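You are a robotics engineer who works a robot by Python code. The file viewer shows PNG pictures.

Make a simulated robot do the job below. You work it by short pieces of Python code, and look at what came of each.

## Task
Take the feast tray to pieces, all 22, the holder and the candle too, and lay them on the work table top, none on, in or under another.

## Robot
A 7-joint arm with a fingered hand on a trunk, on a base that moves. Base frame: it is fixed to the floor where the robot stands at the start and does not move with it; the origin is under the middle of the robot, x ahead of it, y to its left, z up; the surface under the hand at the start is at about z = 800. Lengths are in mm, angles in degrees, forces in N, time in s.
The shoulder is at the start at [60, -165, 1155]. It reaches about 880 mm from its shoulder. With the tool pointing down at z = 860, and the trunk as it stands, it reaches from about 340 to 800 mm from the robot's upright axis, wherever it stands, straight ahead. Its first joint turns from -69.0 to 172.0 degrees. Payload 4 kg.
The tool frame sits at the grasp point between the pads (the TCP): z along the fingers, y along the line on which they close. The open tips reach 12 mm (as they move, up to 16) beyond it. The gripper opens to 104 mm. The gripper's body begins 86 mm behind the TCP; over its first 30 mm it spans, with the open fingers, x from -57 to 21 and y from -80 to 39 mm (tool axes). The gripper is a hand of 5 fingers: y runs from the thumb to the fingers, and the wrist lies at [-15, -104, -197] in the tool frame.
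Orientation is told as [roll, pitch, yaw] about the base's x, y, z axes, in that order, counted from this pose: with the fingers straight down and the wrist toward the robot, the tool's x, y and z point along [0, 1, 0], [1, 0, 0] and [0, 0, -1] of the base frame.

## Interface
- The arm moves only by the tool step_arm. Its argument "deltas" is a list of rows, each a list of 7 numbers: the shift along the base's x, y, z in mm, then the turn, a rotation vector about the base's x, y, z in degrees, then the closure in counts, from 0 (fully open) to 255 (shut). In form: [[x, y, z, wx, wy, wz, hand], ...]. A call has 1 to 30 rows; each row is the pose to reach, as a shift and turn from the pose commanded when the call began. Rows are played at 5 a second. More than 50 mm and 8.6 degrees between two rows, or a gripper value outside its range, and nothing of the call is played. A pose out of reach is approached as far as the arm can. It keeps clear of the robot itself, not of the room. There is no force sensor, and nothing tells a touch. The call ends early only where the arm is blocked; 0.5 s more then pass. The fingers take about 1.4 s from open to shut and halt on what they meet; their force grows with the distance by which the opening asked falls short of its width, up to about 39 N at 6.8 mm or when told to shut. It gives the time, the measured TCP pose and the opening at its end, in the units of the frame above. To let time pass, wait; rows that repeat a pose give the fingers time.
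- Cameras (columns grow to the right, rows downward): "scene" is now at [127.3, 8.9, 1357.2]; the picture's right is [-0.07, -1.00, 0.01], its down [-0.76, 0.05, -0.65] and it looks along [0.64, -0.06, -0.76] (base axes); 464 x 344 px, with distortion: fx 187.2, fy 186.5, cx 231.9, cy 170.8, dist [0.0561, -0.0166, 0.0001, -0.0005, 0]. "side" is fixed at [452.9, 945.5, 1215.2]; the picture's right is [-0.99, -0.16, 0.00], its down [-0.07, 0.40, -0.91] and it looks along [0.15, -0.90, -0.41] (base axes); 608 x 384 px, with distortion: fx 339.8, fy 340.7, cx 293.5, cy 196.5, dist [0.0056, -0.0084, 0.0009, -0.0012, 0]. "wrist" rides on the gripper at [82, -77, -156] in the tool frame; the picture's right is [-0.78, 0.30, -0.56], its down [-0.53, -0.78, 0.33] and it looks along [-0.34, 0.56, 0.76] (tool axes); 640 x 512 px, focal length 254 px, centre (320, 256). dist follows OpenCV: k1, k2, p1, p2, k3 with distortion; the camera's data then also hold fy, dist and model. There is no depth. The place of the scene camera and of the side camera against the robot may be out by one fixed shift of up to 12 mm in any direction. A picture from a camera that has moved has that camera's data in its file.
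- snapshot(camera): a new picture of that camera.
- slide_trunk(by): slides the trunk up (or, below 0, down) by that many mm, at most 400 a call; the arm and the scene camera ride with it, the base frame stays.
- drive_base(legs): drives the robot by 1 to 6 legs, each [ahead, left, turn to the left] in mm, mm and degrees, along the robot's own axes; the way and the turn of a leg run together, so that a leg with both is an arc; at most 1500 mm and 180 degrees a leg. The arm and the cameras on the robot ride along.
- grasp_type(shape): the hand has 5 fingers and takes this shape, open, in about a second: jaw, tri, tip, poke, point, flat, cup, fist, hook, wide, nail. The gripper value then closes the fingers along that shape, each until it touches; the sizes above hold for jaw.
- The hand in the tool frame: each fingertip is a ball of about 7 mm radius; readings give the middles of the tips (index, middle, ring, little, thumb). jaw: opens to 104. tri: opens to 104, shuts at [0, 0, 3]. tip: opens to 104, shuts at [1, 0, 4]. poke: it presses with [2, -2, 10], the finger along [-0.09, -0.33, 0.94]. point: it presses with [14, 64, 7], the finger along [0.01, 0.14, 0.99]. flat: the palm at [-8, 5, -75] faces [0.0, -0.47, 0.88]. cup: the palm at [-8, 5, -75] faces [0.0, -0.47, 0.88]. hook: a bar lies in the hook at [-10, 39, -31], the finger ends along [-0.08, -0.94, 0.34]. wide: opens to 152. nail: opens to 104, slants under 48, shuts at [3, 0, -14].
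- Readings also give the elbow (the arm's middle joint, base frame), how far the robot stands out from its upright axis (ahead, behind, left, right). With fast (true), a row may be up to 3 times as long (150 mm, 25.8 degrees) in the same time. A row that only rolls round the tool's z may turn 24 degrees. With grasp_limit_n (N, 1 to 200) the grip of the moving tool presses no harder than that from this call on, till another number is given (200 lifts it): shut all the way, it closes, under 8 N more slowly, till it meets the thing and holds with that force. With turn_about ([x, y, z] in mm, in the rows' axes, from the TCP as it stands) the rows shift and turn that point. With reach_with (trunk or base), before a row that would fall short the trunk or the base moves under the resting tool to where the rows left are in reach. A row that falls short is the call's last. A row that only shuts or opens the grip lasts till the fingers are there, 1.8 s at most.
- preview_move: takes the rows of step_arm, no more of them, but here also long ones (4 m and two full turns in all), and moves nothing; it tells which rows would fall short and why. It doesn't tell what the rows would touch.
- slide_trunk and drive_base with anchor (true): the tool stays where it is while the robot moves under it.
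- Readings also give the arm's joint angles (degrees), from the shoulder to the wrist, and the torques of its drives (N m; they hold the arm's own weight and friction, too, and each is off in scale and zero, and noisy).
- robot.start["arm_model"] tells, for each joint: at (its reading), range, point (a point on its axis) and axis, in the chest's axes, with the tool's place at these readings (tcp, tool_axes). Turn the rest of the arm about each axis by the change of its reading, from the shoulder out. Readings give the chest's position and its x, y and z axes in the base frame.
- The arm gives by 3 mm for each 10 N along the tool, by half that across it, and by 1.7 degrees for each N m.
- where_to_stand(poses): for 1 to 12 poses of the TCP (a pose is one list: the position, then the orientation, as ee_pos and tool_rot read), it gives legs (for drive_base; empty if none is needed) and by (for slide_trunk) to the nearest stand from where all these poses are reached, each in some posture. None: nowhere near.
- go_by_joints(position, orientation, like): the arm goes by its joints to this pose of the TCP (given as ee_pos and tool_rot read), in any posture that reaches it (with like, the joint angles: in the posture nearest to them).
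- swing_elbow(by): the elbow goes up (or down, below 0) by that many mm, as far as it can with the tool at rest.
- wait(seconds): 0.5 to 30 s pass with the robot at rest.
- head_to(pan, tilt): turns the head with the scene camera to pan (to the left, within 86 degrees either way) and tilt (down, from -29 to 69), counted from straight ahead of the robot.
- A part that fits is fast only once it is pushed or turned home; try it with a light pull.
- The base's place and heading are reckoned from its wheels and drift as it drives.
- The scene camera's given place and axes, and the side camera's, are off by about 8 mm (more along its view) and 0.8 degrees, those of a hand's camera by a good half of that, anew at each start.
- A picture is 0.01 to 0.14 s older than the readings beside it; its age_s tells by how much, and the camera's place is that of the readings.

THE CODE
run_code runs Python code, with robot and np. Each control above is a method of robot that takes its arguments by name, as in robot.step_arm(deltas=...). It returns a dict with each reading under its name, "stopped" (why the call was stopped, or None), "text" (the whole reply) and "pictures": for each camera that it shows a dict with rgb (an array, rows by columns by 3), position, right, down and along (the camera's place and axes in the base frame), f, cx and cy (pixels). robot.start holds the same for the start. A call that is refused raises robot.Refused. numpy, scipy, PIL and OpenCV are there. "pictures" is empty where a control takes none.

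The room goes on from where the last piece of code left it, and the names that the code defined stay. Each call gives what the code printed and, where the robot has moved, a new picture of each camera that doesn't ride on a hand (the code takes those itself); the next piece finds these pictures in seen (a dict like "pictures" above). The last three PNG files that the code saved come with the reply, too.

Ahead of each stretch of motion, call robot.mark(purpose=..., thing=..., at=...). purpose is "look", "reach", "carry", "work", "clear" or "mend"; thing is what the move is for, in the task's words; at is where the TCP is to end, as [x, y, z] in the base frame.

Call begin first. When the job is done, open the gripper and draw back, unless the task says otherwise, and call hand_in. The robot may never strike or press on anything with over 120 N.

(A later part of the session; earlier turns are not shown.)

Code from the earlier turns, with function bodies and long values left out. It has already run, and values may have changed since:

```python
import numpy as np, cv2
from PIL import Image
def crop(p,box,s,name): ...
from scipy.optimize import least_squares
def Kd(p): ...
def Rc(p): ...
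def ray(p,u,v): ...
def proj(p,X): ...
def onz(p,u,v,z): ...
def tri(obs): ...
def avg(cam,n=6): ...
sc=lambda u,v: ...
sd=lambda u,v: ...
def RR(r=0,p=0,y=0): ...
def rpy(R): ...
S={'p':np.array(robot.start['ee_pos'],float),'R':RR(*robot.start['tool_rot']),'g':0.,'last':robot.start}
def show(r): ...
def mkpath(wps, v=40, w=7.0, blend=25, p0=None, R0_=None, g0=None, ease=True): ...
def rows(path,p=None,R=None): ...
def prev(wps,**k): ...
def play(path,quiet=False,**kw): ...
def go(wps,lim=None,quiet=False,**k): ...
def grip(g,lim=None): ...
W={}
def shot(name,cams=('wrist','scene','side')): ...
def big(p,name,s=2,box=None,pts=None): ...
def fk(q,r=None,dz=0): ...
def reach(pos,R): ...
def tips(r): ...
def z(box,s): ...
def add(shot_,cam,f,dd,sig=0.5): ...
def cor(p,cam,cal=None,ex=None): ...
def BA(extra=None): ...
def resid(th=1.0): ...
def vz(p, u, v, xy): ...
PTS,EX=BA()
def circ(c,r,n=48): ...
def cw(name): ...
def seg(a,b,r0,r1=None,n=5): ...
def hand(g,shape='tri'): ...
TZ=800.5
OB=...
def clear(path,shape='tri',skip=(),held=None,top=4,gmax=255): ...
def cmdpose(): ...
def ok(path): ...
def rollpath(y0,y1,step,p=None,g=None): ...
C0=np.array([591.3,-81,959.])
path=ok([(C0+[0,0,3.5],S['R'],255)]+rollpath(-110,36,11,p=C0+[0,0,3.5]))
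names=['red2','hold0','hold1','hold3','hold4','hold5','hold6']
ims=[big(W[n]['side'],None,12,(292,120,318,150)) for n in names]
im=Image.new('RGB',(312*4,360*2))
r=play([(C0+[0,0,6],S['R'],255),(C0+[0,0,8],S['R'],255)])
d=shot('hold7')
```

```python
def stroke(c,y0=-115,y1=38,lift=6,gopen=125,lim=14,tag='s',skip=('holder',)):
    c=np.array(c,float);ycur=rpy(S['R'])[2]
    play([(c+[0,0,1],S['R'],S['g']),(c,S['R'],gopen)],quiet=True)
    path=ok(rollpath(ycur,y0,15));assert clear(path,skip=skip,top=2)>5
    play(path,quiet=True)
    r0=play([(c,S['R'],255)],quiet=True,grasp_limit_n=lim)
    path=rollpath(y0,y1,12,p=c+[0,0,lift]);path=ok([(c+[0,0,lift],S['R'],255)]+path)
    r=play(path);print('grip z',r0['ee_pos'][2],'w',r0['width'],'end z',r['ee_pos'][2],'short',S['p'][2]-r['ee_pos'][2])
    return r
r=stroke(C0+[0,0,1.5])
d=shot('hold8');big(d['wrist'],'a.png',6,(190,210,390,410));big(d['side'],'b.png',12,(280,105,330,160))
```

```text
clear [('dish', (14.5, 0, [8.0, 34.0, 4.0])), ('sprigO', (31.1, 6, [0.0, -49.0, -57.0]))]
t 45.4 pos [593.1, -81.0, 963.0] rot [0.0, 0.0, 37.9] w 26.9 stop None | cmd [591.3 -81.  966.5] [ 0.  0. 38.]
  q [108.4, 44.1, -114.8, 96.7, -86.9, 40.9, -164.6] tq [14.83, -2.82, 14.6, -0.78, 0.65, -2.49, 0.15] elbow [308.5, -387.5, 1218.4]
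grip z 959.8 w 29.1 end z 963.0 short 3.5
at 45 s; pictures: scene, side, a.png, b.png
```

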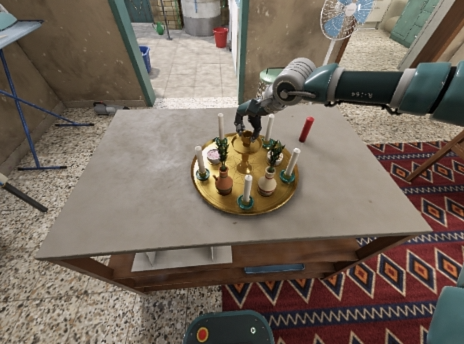

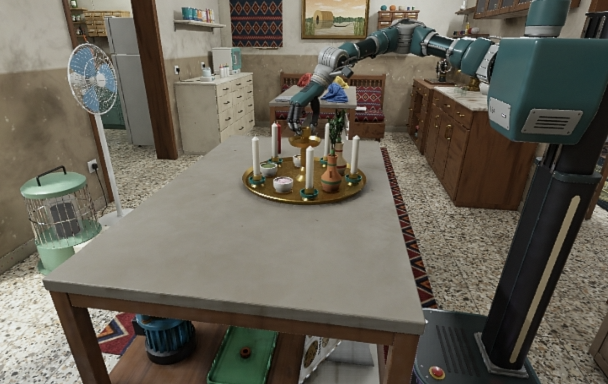

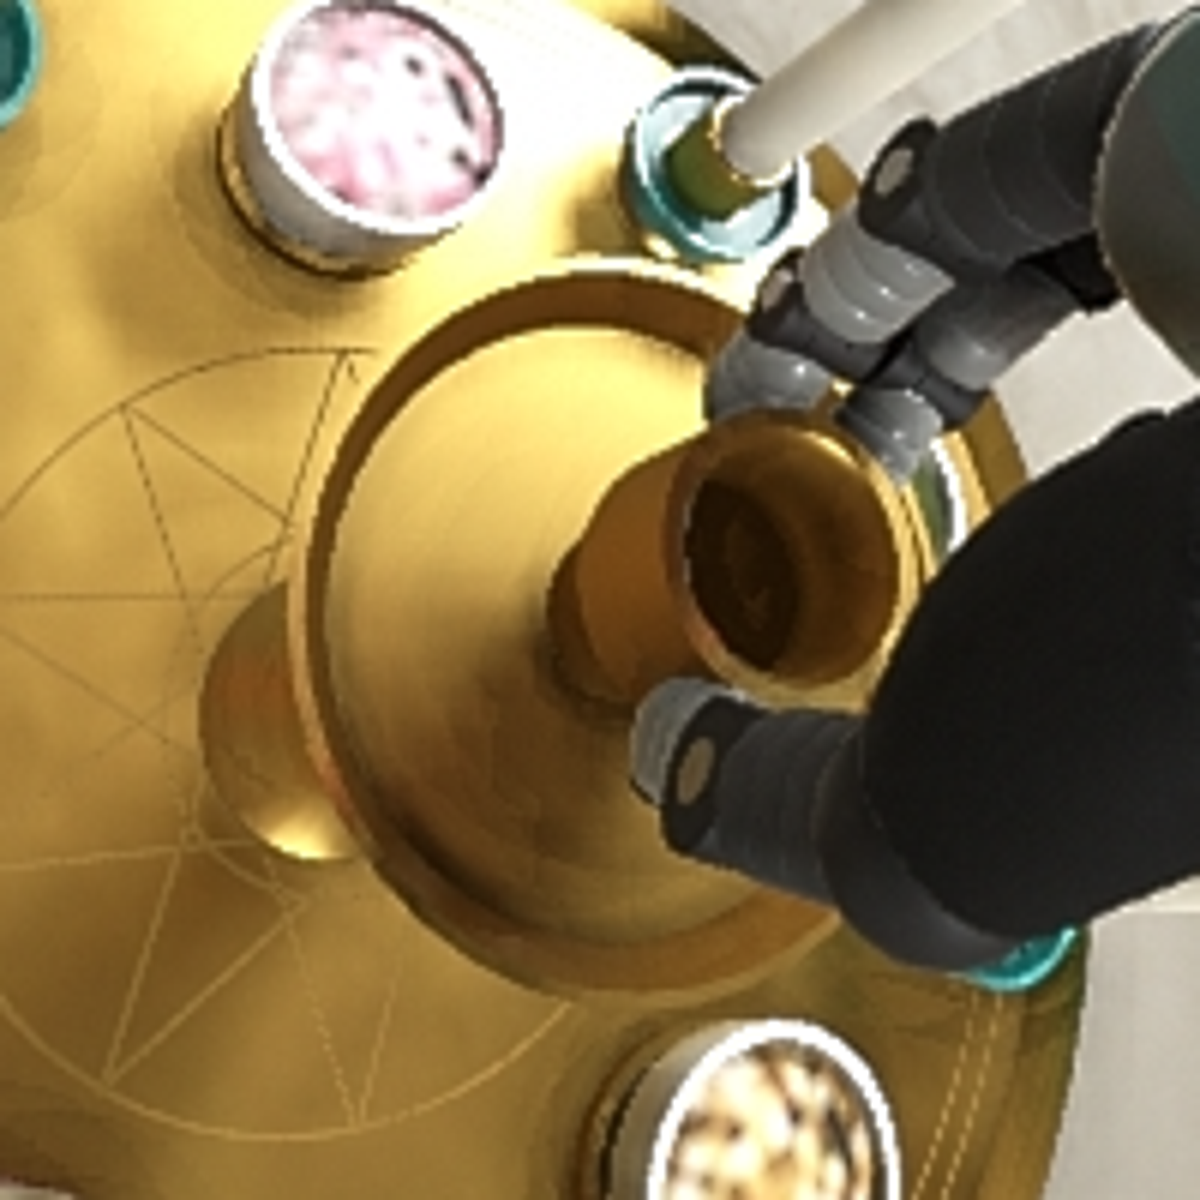

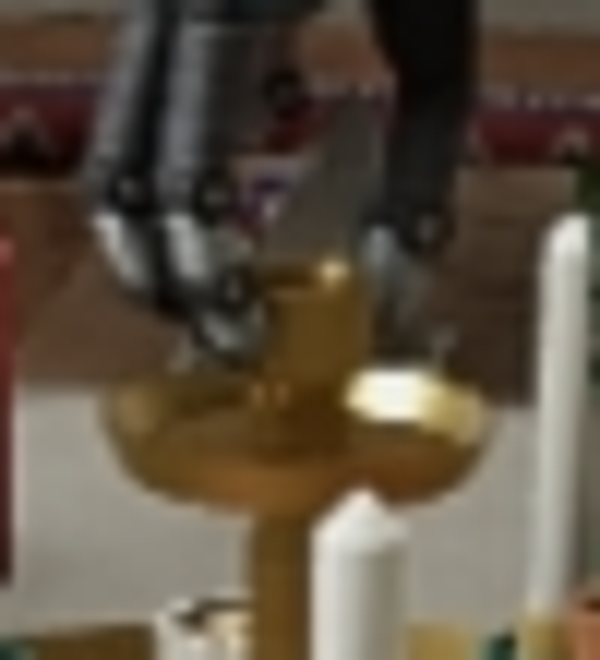

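```python
for y in (-130,-150,-170,-200):
    print(y,robot.preview_move(deltas=rows(rollpath(38,y,15)))['text'].split('\n')[0])
def bil(g,uv):
    return cv2.remap(g,uv[...,0].astype(np.float32),uv[...,1].astype(np.float32),cv2.INTER_CUBIC,borderMode=cv2.BORDER_REPLICATE)
def edges(p,c,r,span=3.,n=72,sign=0,chan=None):
    # sub-pixel edge points of a level circle; searched along the radius
    g=p['rgb'].astype(np.float32) if chan is None else chan(p['rgb'].astype(np.float32))[...,None]
    ds=np.linspace(-span,span,41);t=np.linspace(0,2*np.pi,n,endpoint=False)
    X=np.stack([c[0]+(r+ds)[None]*np.cos(t)[:,None],c[1]+(r+ds)[None]*np.sin(t)[:,None],np.full((n,41),c[2])],-1)
    uv=proj(p,X.reshape(-1,3)).reshape(n,41,2)
    v=np.stack([bil(np.ascontiguousarray(g[...,k]),uv) for k in range(g.shape[2])],-1)
    gr=np.gradient(v,axis=1);m=np.linalg.norm(gr,axis=2) if sign==0 else sign*gr.mean(2)
    j=m.argmax(1);good=(j>1)&(j<39)&(uv[:,20,0]>1)&(uv[:,20,0]<p['rgb'].shape[1]-2)&(uv[:,20,1]>1)&(uv[:,20,1]<p['rgb'].shape[0]-2)
    return uv[np.arange(n),j][good],m[np.arange(n),j][good]
def fitc(p,c,r,span=3.,fixr=False,**k):
    c=np.array(c,float)
    for it in range(3):
        uv,m=edges(p,c,r,span if it==0 else min(span,2),**k);uv=uv[m>0.3*np.percentile(m,70)]
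        X=np.array([onz(p,u,v,c[2]) for u,v in uv])[:,:2]
        s=least_squares(lambda a:np.hypot(X[:,0]-a[0],X[:,1]-a[1])-(r if fixr else a[2]),[c[0],c[1],r],loss='cauchy',f_scale=.4)
        c[:2]=s.x[:2];r=r if fixr else s.x[2]
    return c,r,int((abs(s.fun)<.6).sum())
teal=lambda a:(a[...,1]+a[...,2])/2-a[...,0]
blue=lambda a:a[...,2]
for n in ['red0','red1','red2','hold0','hold1','hold3','hold4','hold6']:
    p=cw(n);print(n)
    for k in ['bowlP','bowlG','bowlN']: print('  ',k,*fitc(p,PTS[k],29.5,4,sign=-1,chan=blue),end=';')
    print()
    for k in ['cupN','cupL','cupFL','cupFR','cupR']:
        try: print('  ',k,*fitc(p,PTS[k],26,4,sign=-1,chan=teal),end=';')
        except Exception as e: pass
    print()
```

```text
-130 every row is in reach
-150 would fall short: row 13, 14 (row 13: joint 7 at its end (1 is at the shoulder); short by 0.0 mm and 174.0 degrees; another posture of the arm reaches the last pose; with reach_with the robot looks for a place from which the rows are in reach)
-170 would fall short: row 13, 14, 15 (row 13: joint 7 at its end (1 is at the shoulder); short by 0.0 mm and 169.0 degrees; another posture of the arm reaches the last pose; with reach_with the robot looks for a place from which the rows are in reach)
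-200 would fall short: row 13, 14, 15, 16, 17 (row 13: joint 7 at its end (1 is at the shoulder); short by 1.0 mm and 169.0 degrees; another posture of the arm reaches the last pose; with reach_with the robot looks for a place from which the rows are in reach)
red0
   bowlP [639.2  29.7 838.2] 29.248771175027112 69;   bowlG [713.1 -92.8 838.3] 29.401042013823396 62;   bowlN [ 619.  -201.   838.3] 29.507423228306237 43;
   cupN [434.  -69.3 824.7] 26.467064849877243 52;   cupL [556.1  71.4 824.9] 26.348723777550575 54;   cupFL [727.6  -0.8 825. ] 26.789027042460784 37;   cupFR [ 711.5 -186.5  825.2] 26.731781882743093 23;   cupR [ 530.3 -228.2  824.8] 26.65246951206565 39;
red1
   bowlP [638.7  31.8 838.2] 29.078824578119704 65;   bowlG [712.2 -90.  838.3] 29.225872359804825 58;   bowlN [ 619.1 -197.7  838.3] 29.714804073990898 29;
   cupN [434.1 -66.8 824.7] 26.216430285911397 56;   cupL [556.   73.7 824.9] 26.1666599491361 55;   cupFL [726.9   1.8 825. ] 26.72448780408884 32;   cupFR [ 713.4 -187.9  825.2] 29.591820202852436 13;   cupR [ 530.2 -225.4  824.8] 26.618613320516044 39;
red2
   bowlP [639.6  30.9 838.2] 29.4629356219218 61;   bowlG [713.3 -91.5 838.3] 29.72524108143331 60;   bowlN [ 619.5 -199.6  838.3] 29.553714377644024 37;
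   cupN [434.5 -68.1 824.7] 26.486208130705556 56;   cupL [556.7  72.7 824.9] 26.27521032569372 53;   cupFL [727.9   0.8 825. ] 26.860598042756322 31;   cupFR [ 712.6 -186.2  825.2] 27.851571046085397 19;   cupR [ 530.5 -227.   824.8] 26.71958077553728 43;
hold0
   bowlP [639.6  31.4 838.2] 29.118855144659236 61;   bowlG [713.  -90.6 838.3] 29.308611239164403 53;   bowlN [ 619.7 -197.   838.3] 28.78329042099201 16;
   cupN [434.9 -67.4 824.7] 26.171483703399016 51;   cupL [556.7  73.2 824.9] 26.19031055599196 56;   cupFL [726.8   0.6 825. ] 26.30709433586711 31;   cupFR [ 710.7 -183.3  825.2] 26.746530393225573 33;   cupR [ 531.  -225.8  824.8] 26.57342788791606 49;
hold1
   bowlP [640.   32.6 838.2] 28.994093689967475 59;   bowlG [713.8 -89.3 838.3] 29.0760136300331 37;   bowlN [ 617.8 -197.   838.3] 31.95279622909137 19;
   cupN [435.  -66.3 824.7] 26.11456400955357 42;   cupL [557.3  74.6 824.9] 26.18152493323137 59;   cupFL [728.2   2.6 825. ] 26.489846501695933 24;   cupFR [ 714.7 -184.7  825.2] 23.57205661805345 14;   cupR [ 531.2 -224.8  824.8] 26.450658005752437 46;
hold3
   bowlP [637.5  30.7 838.2] 28.704176905782298 37;   bowlG [711.4 -92.6 838.3] 29.52521106154729 9;   bowlN [ 618.3 -199.7  838.3] 29.323918675736145 69;
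   cupN [433.6 -67.6 824.7] 26.361337187652996 58;   cupL [555.3  73.  824.9] 26.453601972547553 32;   cupFL [731.6  -4.5 825. ] 31.51184172873811 16;   cupFR [ 712.1 -181.   825.2] 30.086187040776476 20;   cupR [ 529.5 -227.8  824.8] 26.701828516868463 33;
hold4
   bowlP [641.3  27.6 838.2] 29.22187347921676 69;   bowlG [715.  -95.3 838.3] 29.26464737761348 72;   bowlN [ 620.  -197.6  838.3] 28.743169503159077 19;
   cupN [432.5 -65.1 824.7] 27.694067042240793 20;   cupL [557.9  69.7 824.9] 26.24522725437016 41;   cupFL [729.1  -3.1 825. ] 26.18613823233882 58;   cupFR [ 712.9 -188.7  825.2] 26.412438293209224 54;   cupR [ 532.4 -230.8  824.8] 26.84581636425981 28;
hold6
   bowlP [638.8  29.9 838.2] 29.088023451522673 39;   bowlG [709.1 -91.2 838.3] 31.5270205370248 15;   bowlN [ 618.4 -199.9  838.3] 29.05507850669762 70;
   cupN [434.4 -68.2 824.7] 26.223143185372646 58;   cupL [556.3  72.4 824.9] 26.316571253372974 31;   cupFL [725.9   1.2 825. ] 27.25634552891492 22;   cupFR [ 712.6 -178.4  825.2] 33.43386087093609 15;   cupR [ 529.8 -227.6  824.8] 26.47322821555463 32;
at 45 s; pictures: scene, side
```

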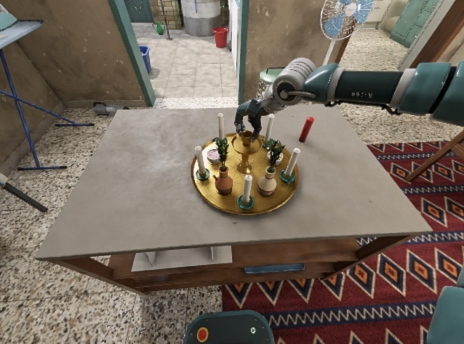

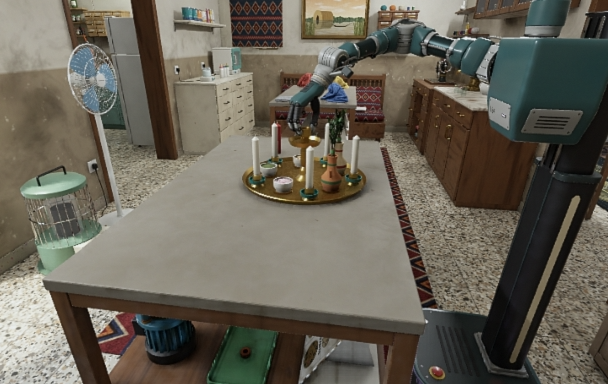

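```python
zc=2.5
for i in range(2):
    r=stroke(C0+[0.5,0,zc],y0=-128,y1=39,lift=7);zc+=1
    d=shot(f'hs{i}')
    if S['p'][2]-r['ee_pos'][2]<1.8: break
big(d['wrist'],'a.png',6,(190,210,390,410));big(d['side'],'b.png',12,(280,105,330,160))
```

```text
clear [('dish', (15.5, 0, [8.0, 34.0, 4.0])), ('sprigO', (31.4, 6, [0.0, -49.0, -57.0]))]
t 56.2 pos [592.5, -83.2, 965.5] rot [-0.3, 0.0, 39.2] w 26.2 stop None | cmd [591.8 -81.  968.5] [ 0.  0. 39.]
  q [109.1, 44.1, -115.2, 96.6, -85.3, 40.7, -166.9] tq [15.1, -1.48, 13.42, -1.66, 0.18, -1.8, 0.09] elbow [306.0, -386.7, 1221.9]
grip z 961.3 w 28.7 end z 965.5 short 3.0
clear [('dish', (16.5, 0, [8.0, 34.0, 4.0])), ('sprigO', (31.4, 6, [0.0, -49.0, -57.0]))]
t 66.6 pos [593.1, -83.4, 966.2] rot [0.0, -0.3, 39.4] w 28.6 stop None | cmd [591.8 -81.  969.5] [ 0.  0. 39.]
  q [108.9, 44.4, -114.8, 96.4, -84.6, 40.7, -167.7] tq [14.69, -2.21, 13.98, -0.82, 0.67, -2.01, 0.14] elbow [307.8, -389.7, 1223.1]
grip z 962.4 w 29.4 end z 966.2 short 3.2999999999999545
at 67 s; pictures: scene, side, a.png, b.png
```

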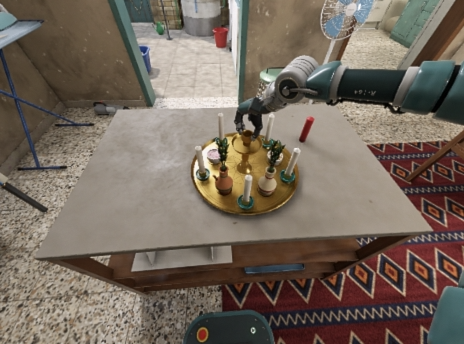

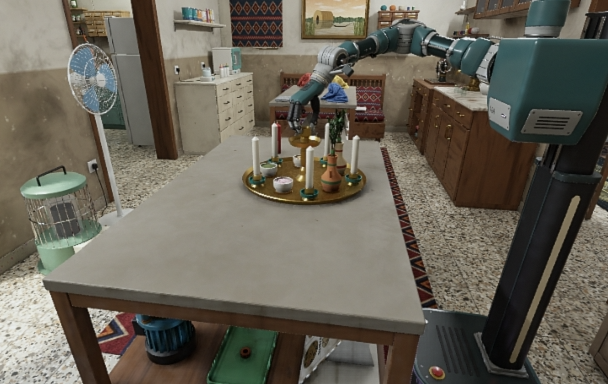

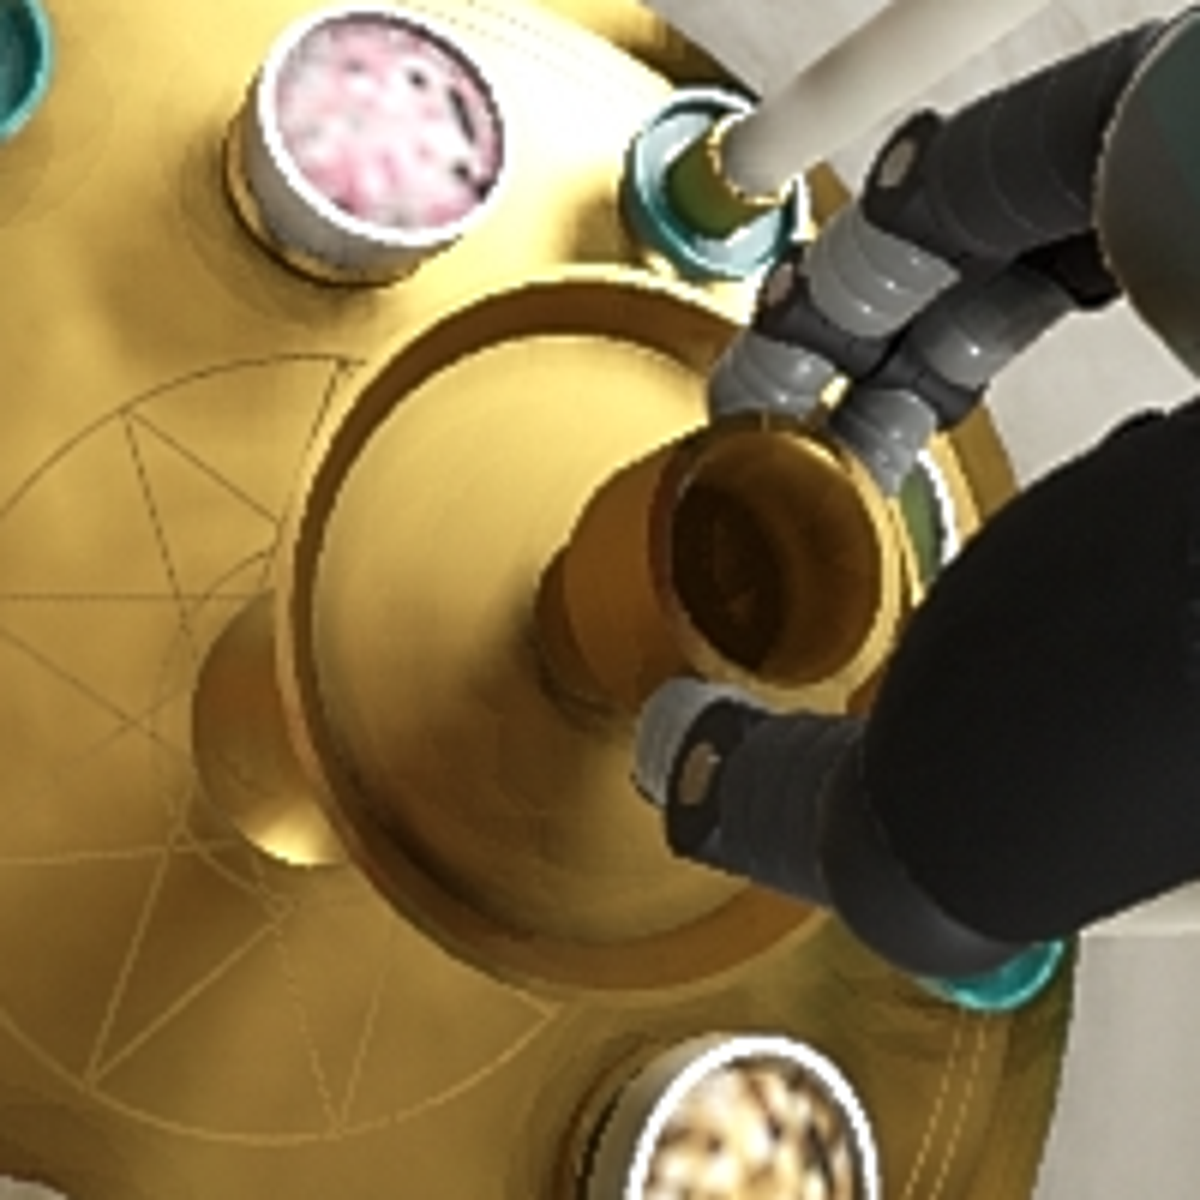

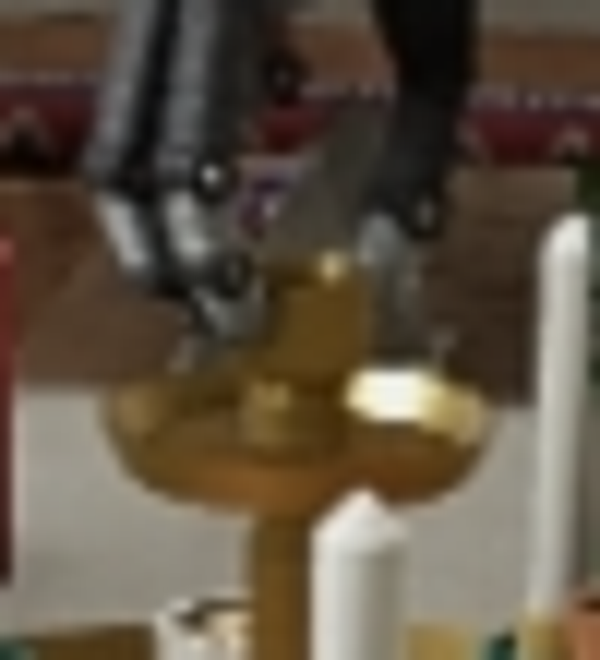

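```python
zc=3
for i in range(2,4):
    r=stroke(C0+[0.8,-0.3,zc],y0=-128,y1=39,lift=7);zc+=.7
    d=shot(f'hs{i}')
    if S['p'][2]-r['ee_pos'][2]<2 or r['joint torques'][2]<11.5: break
big(d['wrist'],'a.png',6,(190,210,390,410));big(d['side'],'b.png',12,(280,105,330,160))
```

```text
clear [('dish', (16.0, 0, [8.0, 34.0, 4.0])), ('sprigO', (31.8, 6, [0.0, -49.0, -57.0]))]
t 77.7 pos [592.9, -82.2, 965.1] rot [-0.2, -0.2, 39.1] w 27.8 stop None | cmd [592.1 -81.3 969. ] [ 0.  0. 39.]
  q [109.6, 44.0, -116.0, 96.4, -84.6, 40.1, -167.2] tq [14.58, -1.47, 12.75, -2.34, -0.26, -1.76, 0.03] elbow [302.5, -386.0, 1224.9]
grip z 960.9 w 29.9 end z 965.1 short 3.8999999999999773
clear [('dish', (16.7, 0, [8.0, 34.0, 4.0])), ('sprigO', (31.8, 6, [0.0, -49.0, -57.0]))]
t 88.6 pos [592.8, -82.6, 966.6] rot [-0.5, -0.2, 39.5] w 28.1 stop None | cmd [592.1 -81.3 969.7] [ 0.  0. 39.]
  q [109.9, 44.0, -116.0, 96.5, -84.4, 40.3, -167.6] tq [15.22, 0.05, 13.12, -3.02, -0.36, -1.79, 0.0] elbow [304.5, -388.4, 1224.3]
grip z 961.7 w 29.7 end z 966.6 short 3.1000000000000227
at 89 s; pictures: scene, side, a.png, b.png
```

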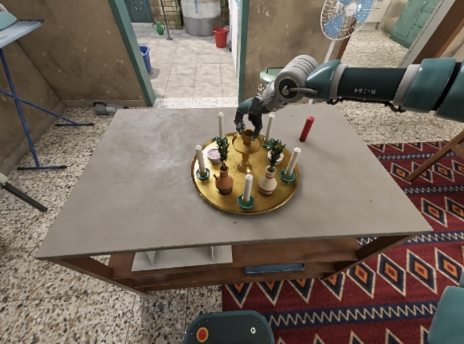

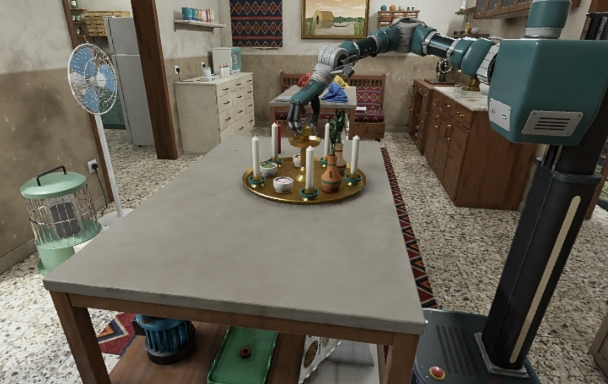

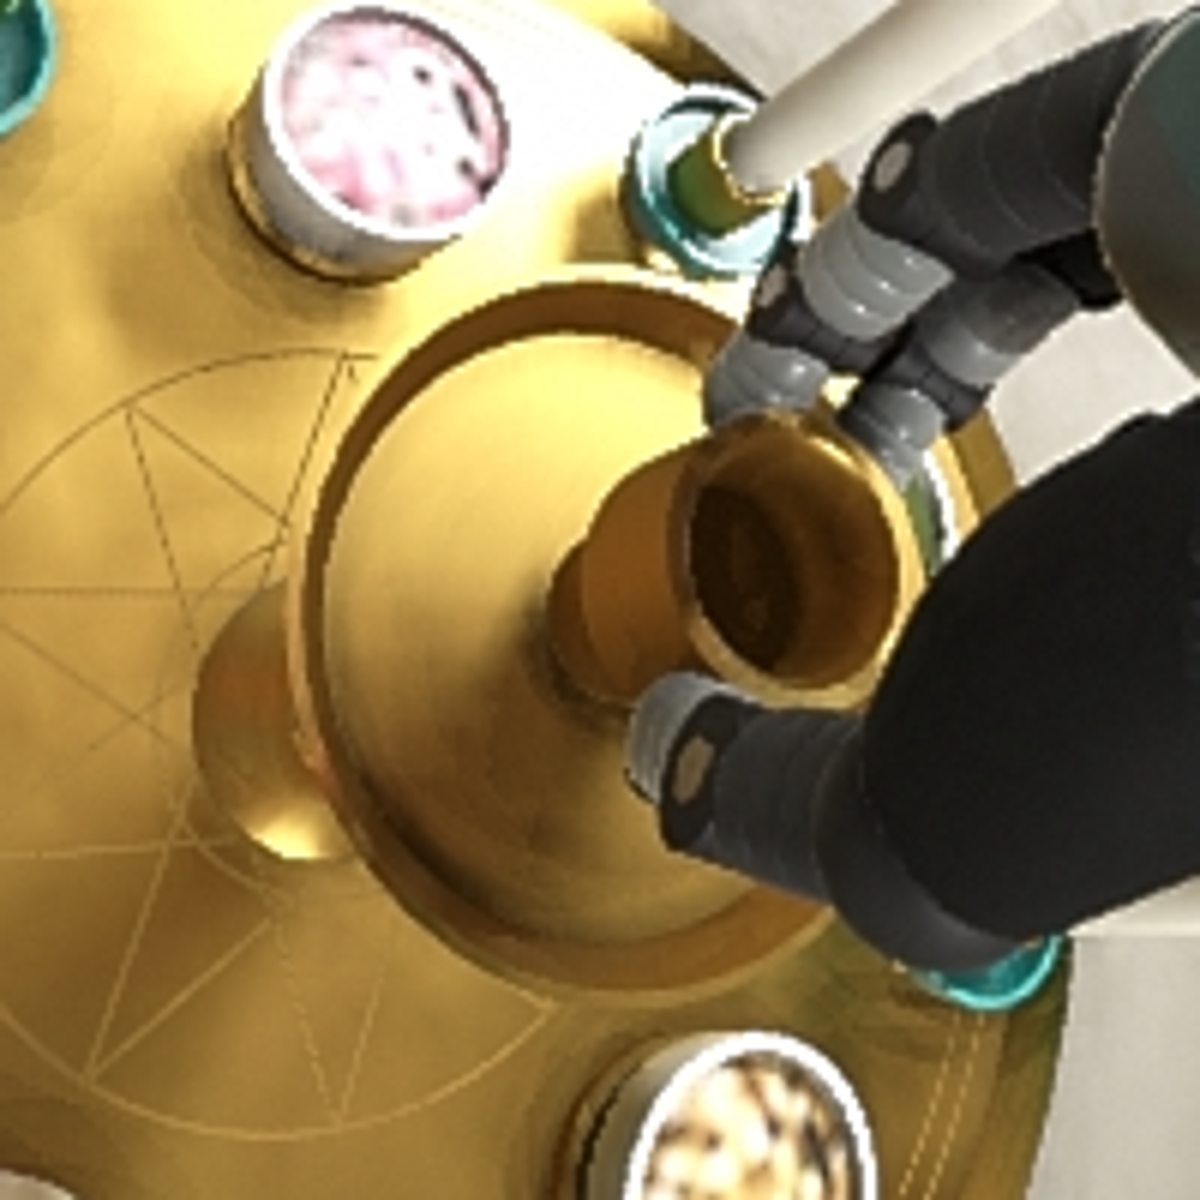

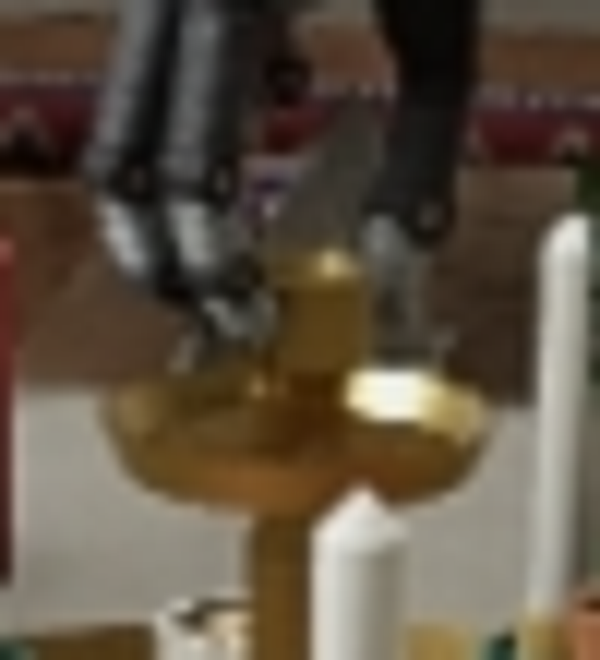

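```python
red=lambda a:a[...,0]+a[...,1]
for n in ['hold3','hold6','hold7','hold8','hs0','hs1','hs2','hs3']:
    p=cw(n)
    c,rr,k=fitc(p,(591,-81,934),48.5,3,sign=1,chan=red,n=120)
    best=None
    for zz in np.arange(966,976,1.):
        c2,r2,k2=fitc(p,(*c[:2],zz),14.4,2,sign=1,chan=red,n=60)
        dv=(c2-c)[:2];u=(c-p['position'])[:2];u/=np.linalg.norm(u)
        e=dv@u;zest=zz+e*(p['position'][2]-zz)/np.linalg.norm((c-p['position'])[:2])
        if best is None or k2>best[0]: best=(k2,round(zest,2),round(r2,2))
    print(n,c,round(rr,2),k,best)
ims=[big(W[n]['side'],None,12,(292,120,318,150)) for n in ['hold3','hold6','hold7','hold8','hs0','hs1','hs2','hs3']]
im=Image.new('RGB',(312*4,360*2))
for i,a in enumerate(ims): im.paste(a,(312*(i%4),360*(i//4)))
im.save('a.png')
```

```text
hold3 [591.4 -81.5 934. ] 49.66 65 (47, np.float64(968.59), np.float64(15.62))
hold6 [591.3 -83.1 934. ] 50.33 50 (51, np.float64(968.99), np.float64(15.29))
hold7 [592.1 -81.7 934. ] 49.56 53 (48, np.float64(968.84), np.float64(15.44))
hold8 [592.2 -83.  934. ] 49.71 56 (51, np.float64(969.54), np.float64(15.47))
hs0 [591.1 -81.2 934. ] 49.45 56 (49, np.float64(969.94), np.float64(15.58))
hs1 [591.7 -81.8 934. ] 49.7 60 (50, np.float64(970.74), np.float64(15.95))
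hs2 [591.5 -82.3 934. ] 49.51 54 (51, np.float64(971.4), np.float64(15.76))
hs3 [591.1 -82.9 934. ] 49.32 52 (48, np.float64(972.09), np.float64(15.29))
at 89 s; pictures: a.png
```

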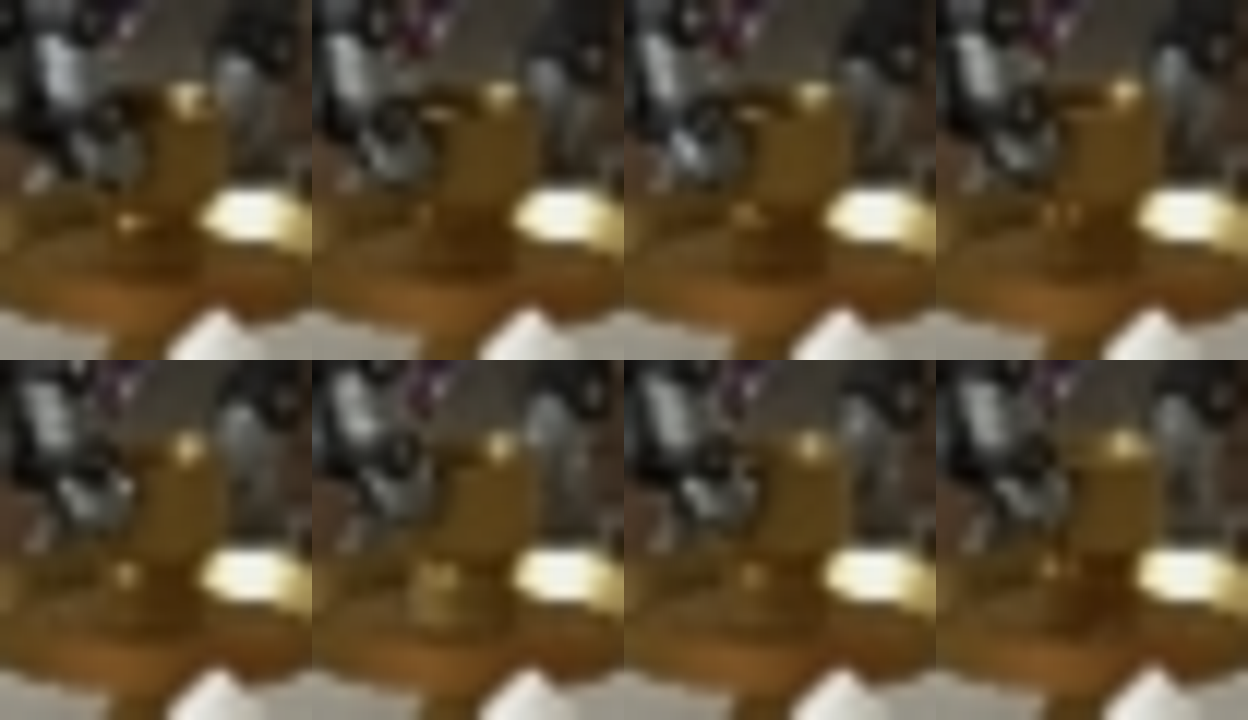

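```python
for i in range(4,7):
    r=stroke(C0+[0.8,-0.3,zc],y0=-128,y1=39,lift=7);zc+=.7
    d=shot(f'hs{i}')
    if S['p'][2]-r['ee_pos'][2]<2 or r['joint torques'][2]<11.5: break
big(d['wrist'],'a.png',6,(190,210,390,410));big(d['side'],'b.png',12,(280,105,330,160))
```

```text
clear [('dish', (17.4, 12, [8.0, 34.0, 4.0])), ('sprigO', (31.8, 6, [0.0, -49.0, -57.0]))]
t 99.4 pos [593.8, -82.6, 967.2] rot [-0.1, -0.3, 39.4] w 26.9 stop None | cmd [592.1 -81.3 970.4] [ 0.  0. 39.]
  q [109.8, 44.0, -116.2, 96.4, -84.0, 39.9, -167.8] tq [15.17, -1.75, 13.61, -1.49, 0.34, -1.95, 0.12] elbow [305.0, -388.8, 1230.2]
grip z 963.6 w 29.8 end z 967.2 short 3.199999999999932
clear [('dish', (18.1, 0, [8.0, 34.0, 4.0])), ('sprigO', (31.8, 6, [0.0, -49.0, -57.0]))]
t 109.1 pos [592.7, -82.3, 968.3] rot [-0.6, -0.1, 39.6] w 27.7 stop None | cmd [592.1 -81.3 971.1] [ 0.  0. 39.]
  q [109.8, 44.0, -116.0, 96.5, -84.3, 40.3, -167.8] tq [15.3, 0.14, 12.63, -2.78, -0.32, -1.78, -0.06] elbow [305.6, -389.9, 1226.9]
grip z 964.4 w 30.0 end z 968.3 short 2.800000000000068
clear [('dish', (18.8, 12, [8.0, 34.0, 4.0])), ('sprigO', (31.8, 6, [0.0, -49.0, -57.0]))]
t 120.7 pos [592.8, -81.9, 970.8] rot [-0.1, -0.1, 39.0] w 29.2 stop None | cmd [592.1 -81.3 971.8] [ 0.  0. 39.]
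  q [111.3, 43.7, -117.4, 96.4, -82.9, 39.8, -167.5] tq [12.29, -1.4, 8.52, -1.25, 0.01, -0.88, 0.11] elbow [304.1, -388.2, 1232.0]
grip z 963.8 w 30.2 end z 970.8 short 1.0
at 121 s; pictures: scene, side, a.png, b.png
```

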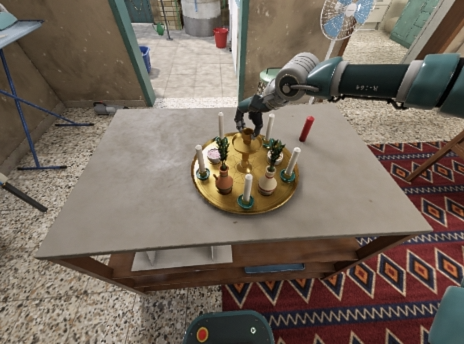

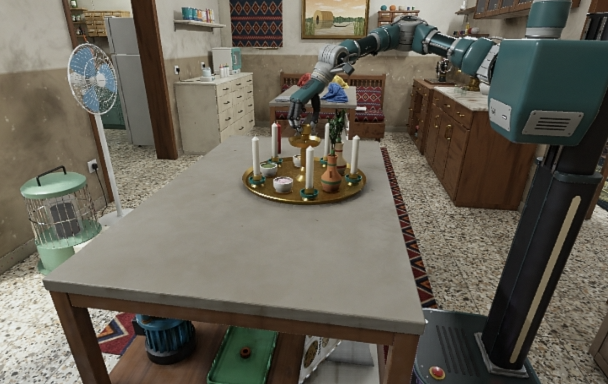

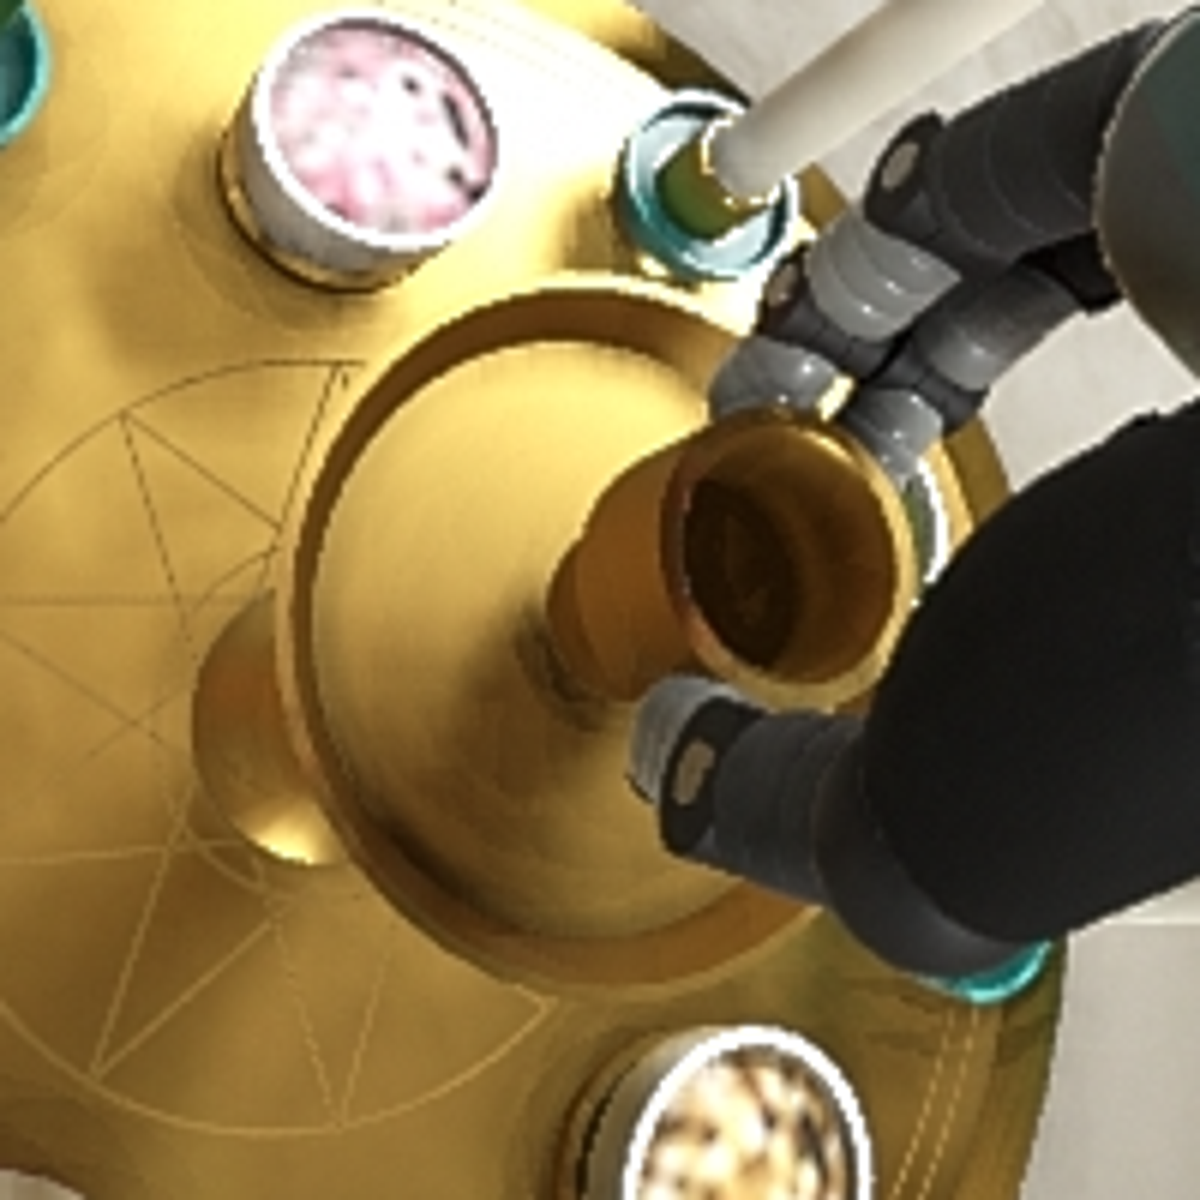

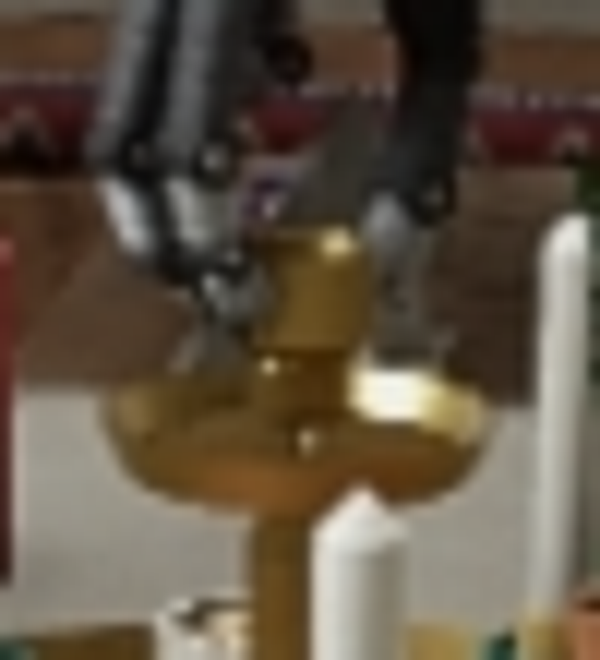

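```python
robot.mark(purpose='carry',thing='holder',at=[665,-345,832])
r=go([(S['p']+[0,0,16],None,None,8),(S['p']+[0,0,50],RR(0,0,20),None,20)]);print(r['fingertips'])
d=shot('hold9');big(d['wrist'],'a.png',6,(190,210,390,410));big(avg('side'),'b.png',12,(275,90,335,160))
```

```text
t 123.1 pos [590.8, -81.8, 1022.4] rot [-0.4, -0.2, 20.4] w 28.9 stop None | cmd [ 592.1  -81.3 1021.8] [ 0.  0. 20.]
  q [121.0, 40.6, -121.0, 99.9, -92.3, 47.0, -138.2] tq [12.26, -2.84, 8.44, -2.13, -0.26, -0.76, 0.04] elbow [296.2, -374.0, 1274.4]
[[9.3, 20.6, 3.7], [-8.4, 19.9, 4.6], [-25.0, -5.2, -66.1], [-36.6, -6.1, -70.2], [0.6, -23.4, 3.4]]
at 123 s; pictures: scene, side, a.png, b.png
```

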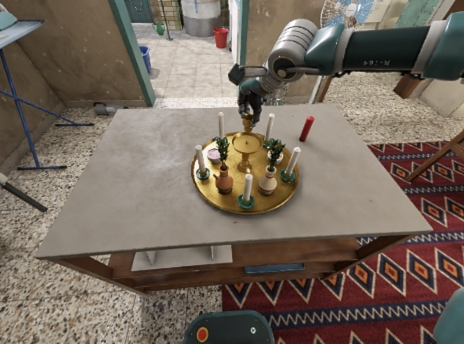

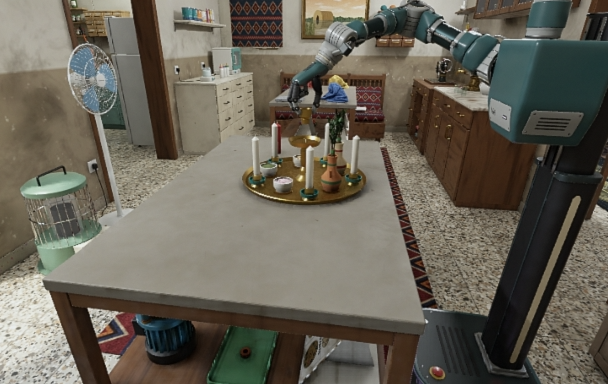

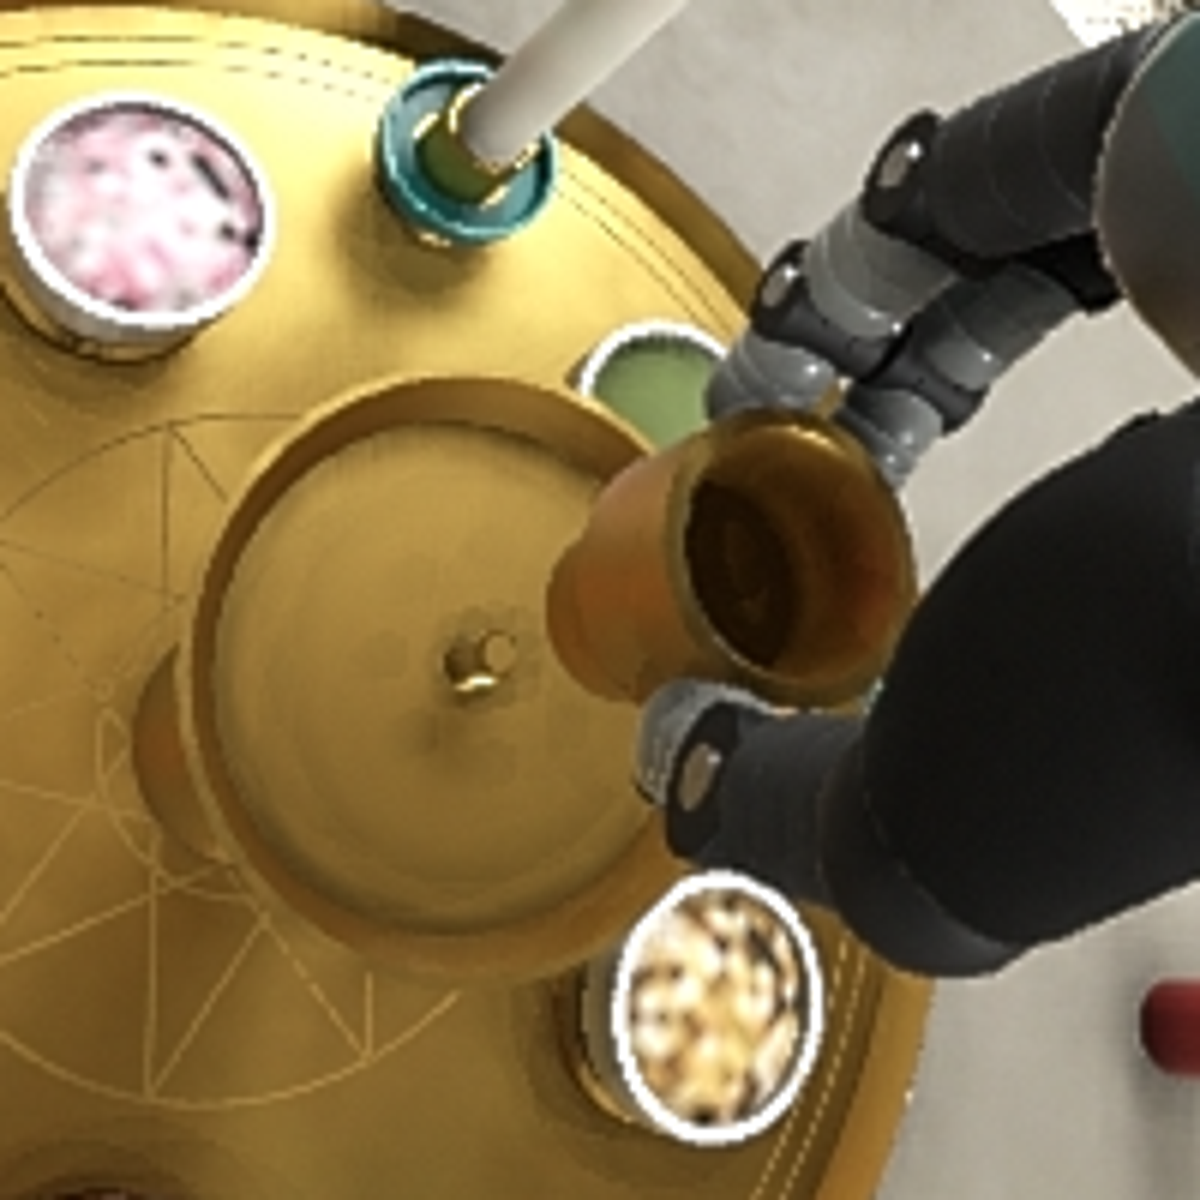

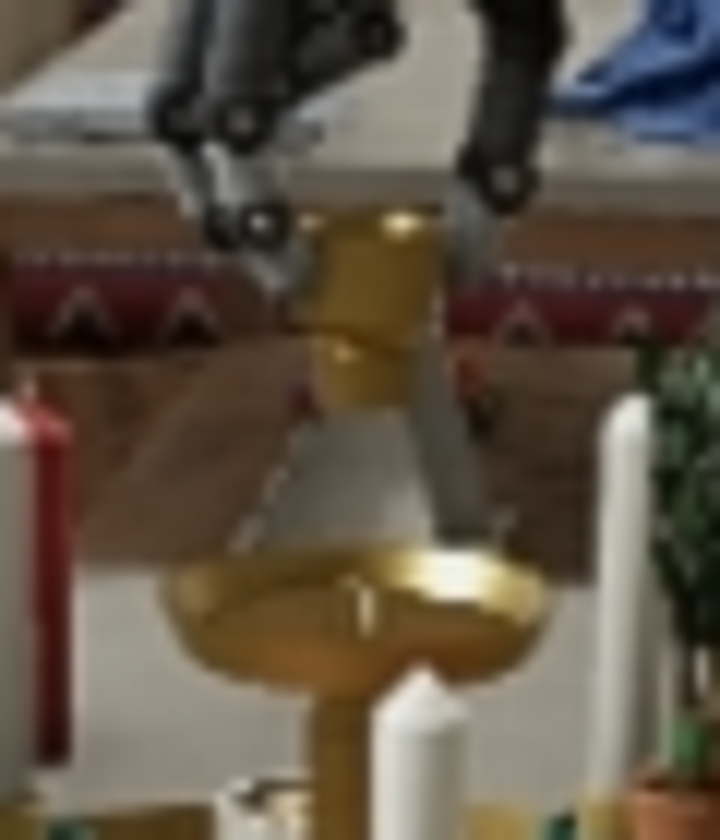

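```python
Bc=cor(W['hold9']['side'],'side');f=z((275,90),12)
for a in [(318,397),(412,397),(305,222),(440,222),(158,590),(555,590),(205,665),(505,665),(360,580)]: print(vz(Bc,*f(*a),(591.5,-82)))
def drop(k):
    for a in k.split(): OB.pop(a,None)
drop('holder');OB['stud']=(591,-81,920,937,5)
zb=np.mean([vz(Bc,*f(*a),(591.5,-82))[0] for a in [(318,397),(412,397)]]);hang=1022-zb;print('hang',hang)
zp=TZ+hang
wps=[((625,-200,1035),RR(0,0,5),None),((648,-335,990),RR(0,0,-8),None),((648,-345,zp+18),None,None),((648,-345,zp-1.5),None,None,8)]
path=ok(mkpath(wps));assert clear(path,gmax=180,held=[(0,0,hang-13,13),(0,0,5,19)])>8
r=play(path)
d=shot('hold10');big(d['wrist'],'a.png',6,(190,210,390,410))
```

```text
[984.9  10. ]
[985.2 -13.9]
[1028.5   13.8]
[1028.9  -19.9]
[935.1  50.9]
[936.4 -51.9]
[915.   38.7]
[916.  -39.6]
[937.7  -1.4]
hang 36.951883761798854
clear [('red', (24.5, 10, [-7.0, 45.0, -46.0])), ('table', (24.5, 13, [8.0, 22.0, 4.0])), ('cR', (29.6, 13, [92.0, -88.0, -172.0])), ('stud', (48.3, 0, [0.0, 0.0, 24.0]))]
t 126.7 pos [648.2, -346.4, 837.2] rot [0.2, -0.4, -7.8] w 29.2 stop None | cmd [ 648. -345.  836.] [ 0.  0. -8.]
  q [97.9, 54.4, -124.4, 77.5, -107.1, 33.4, -133.1] tq [9.68, -0.66, 5.94, -1.63, -0.16, -0.27, -0.02] elbow [270.9, -431.6, 1158.4]
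at 127 s; pictures: scene, side, a.png
```

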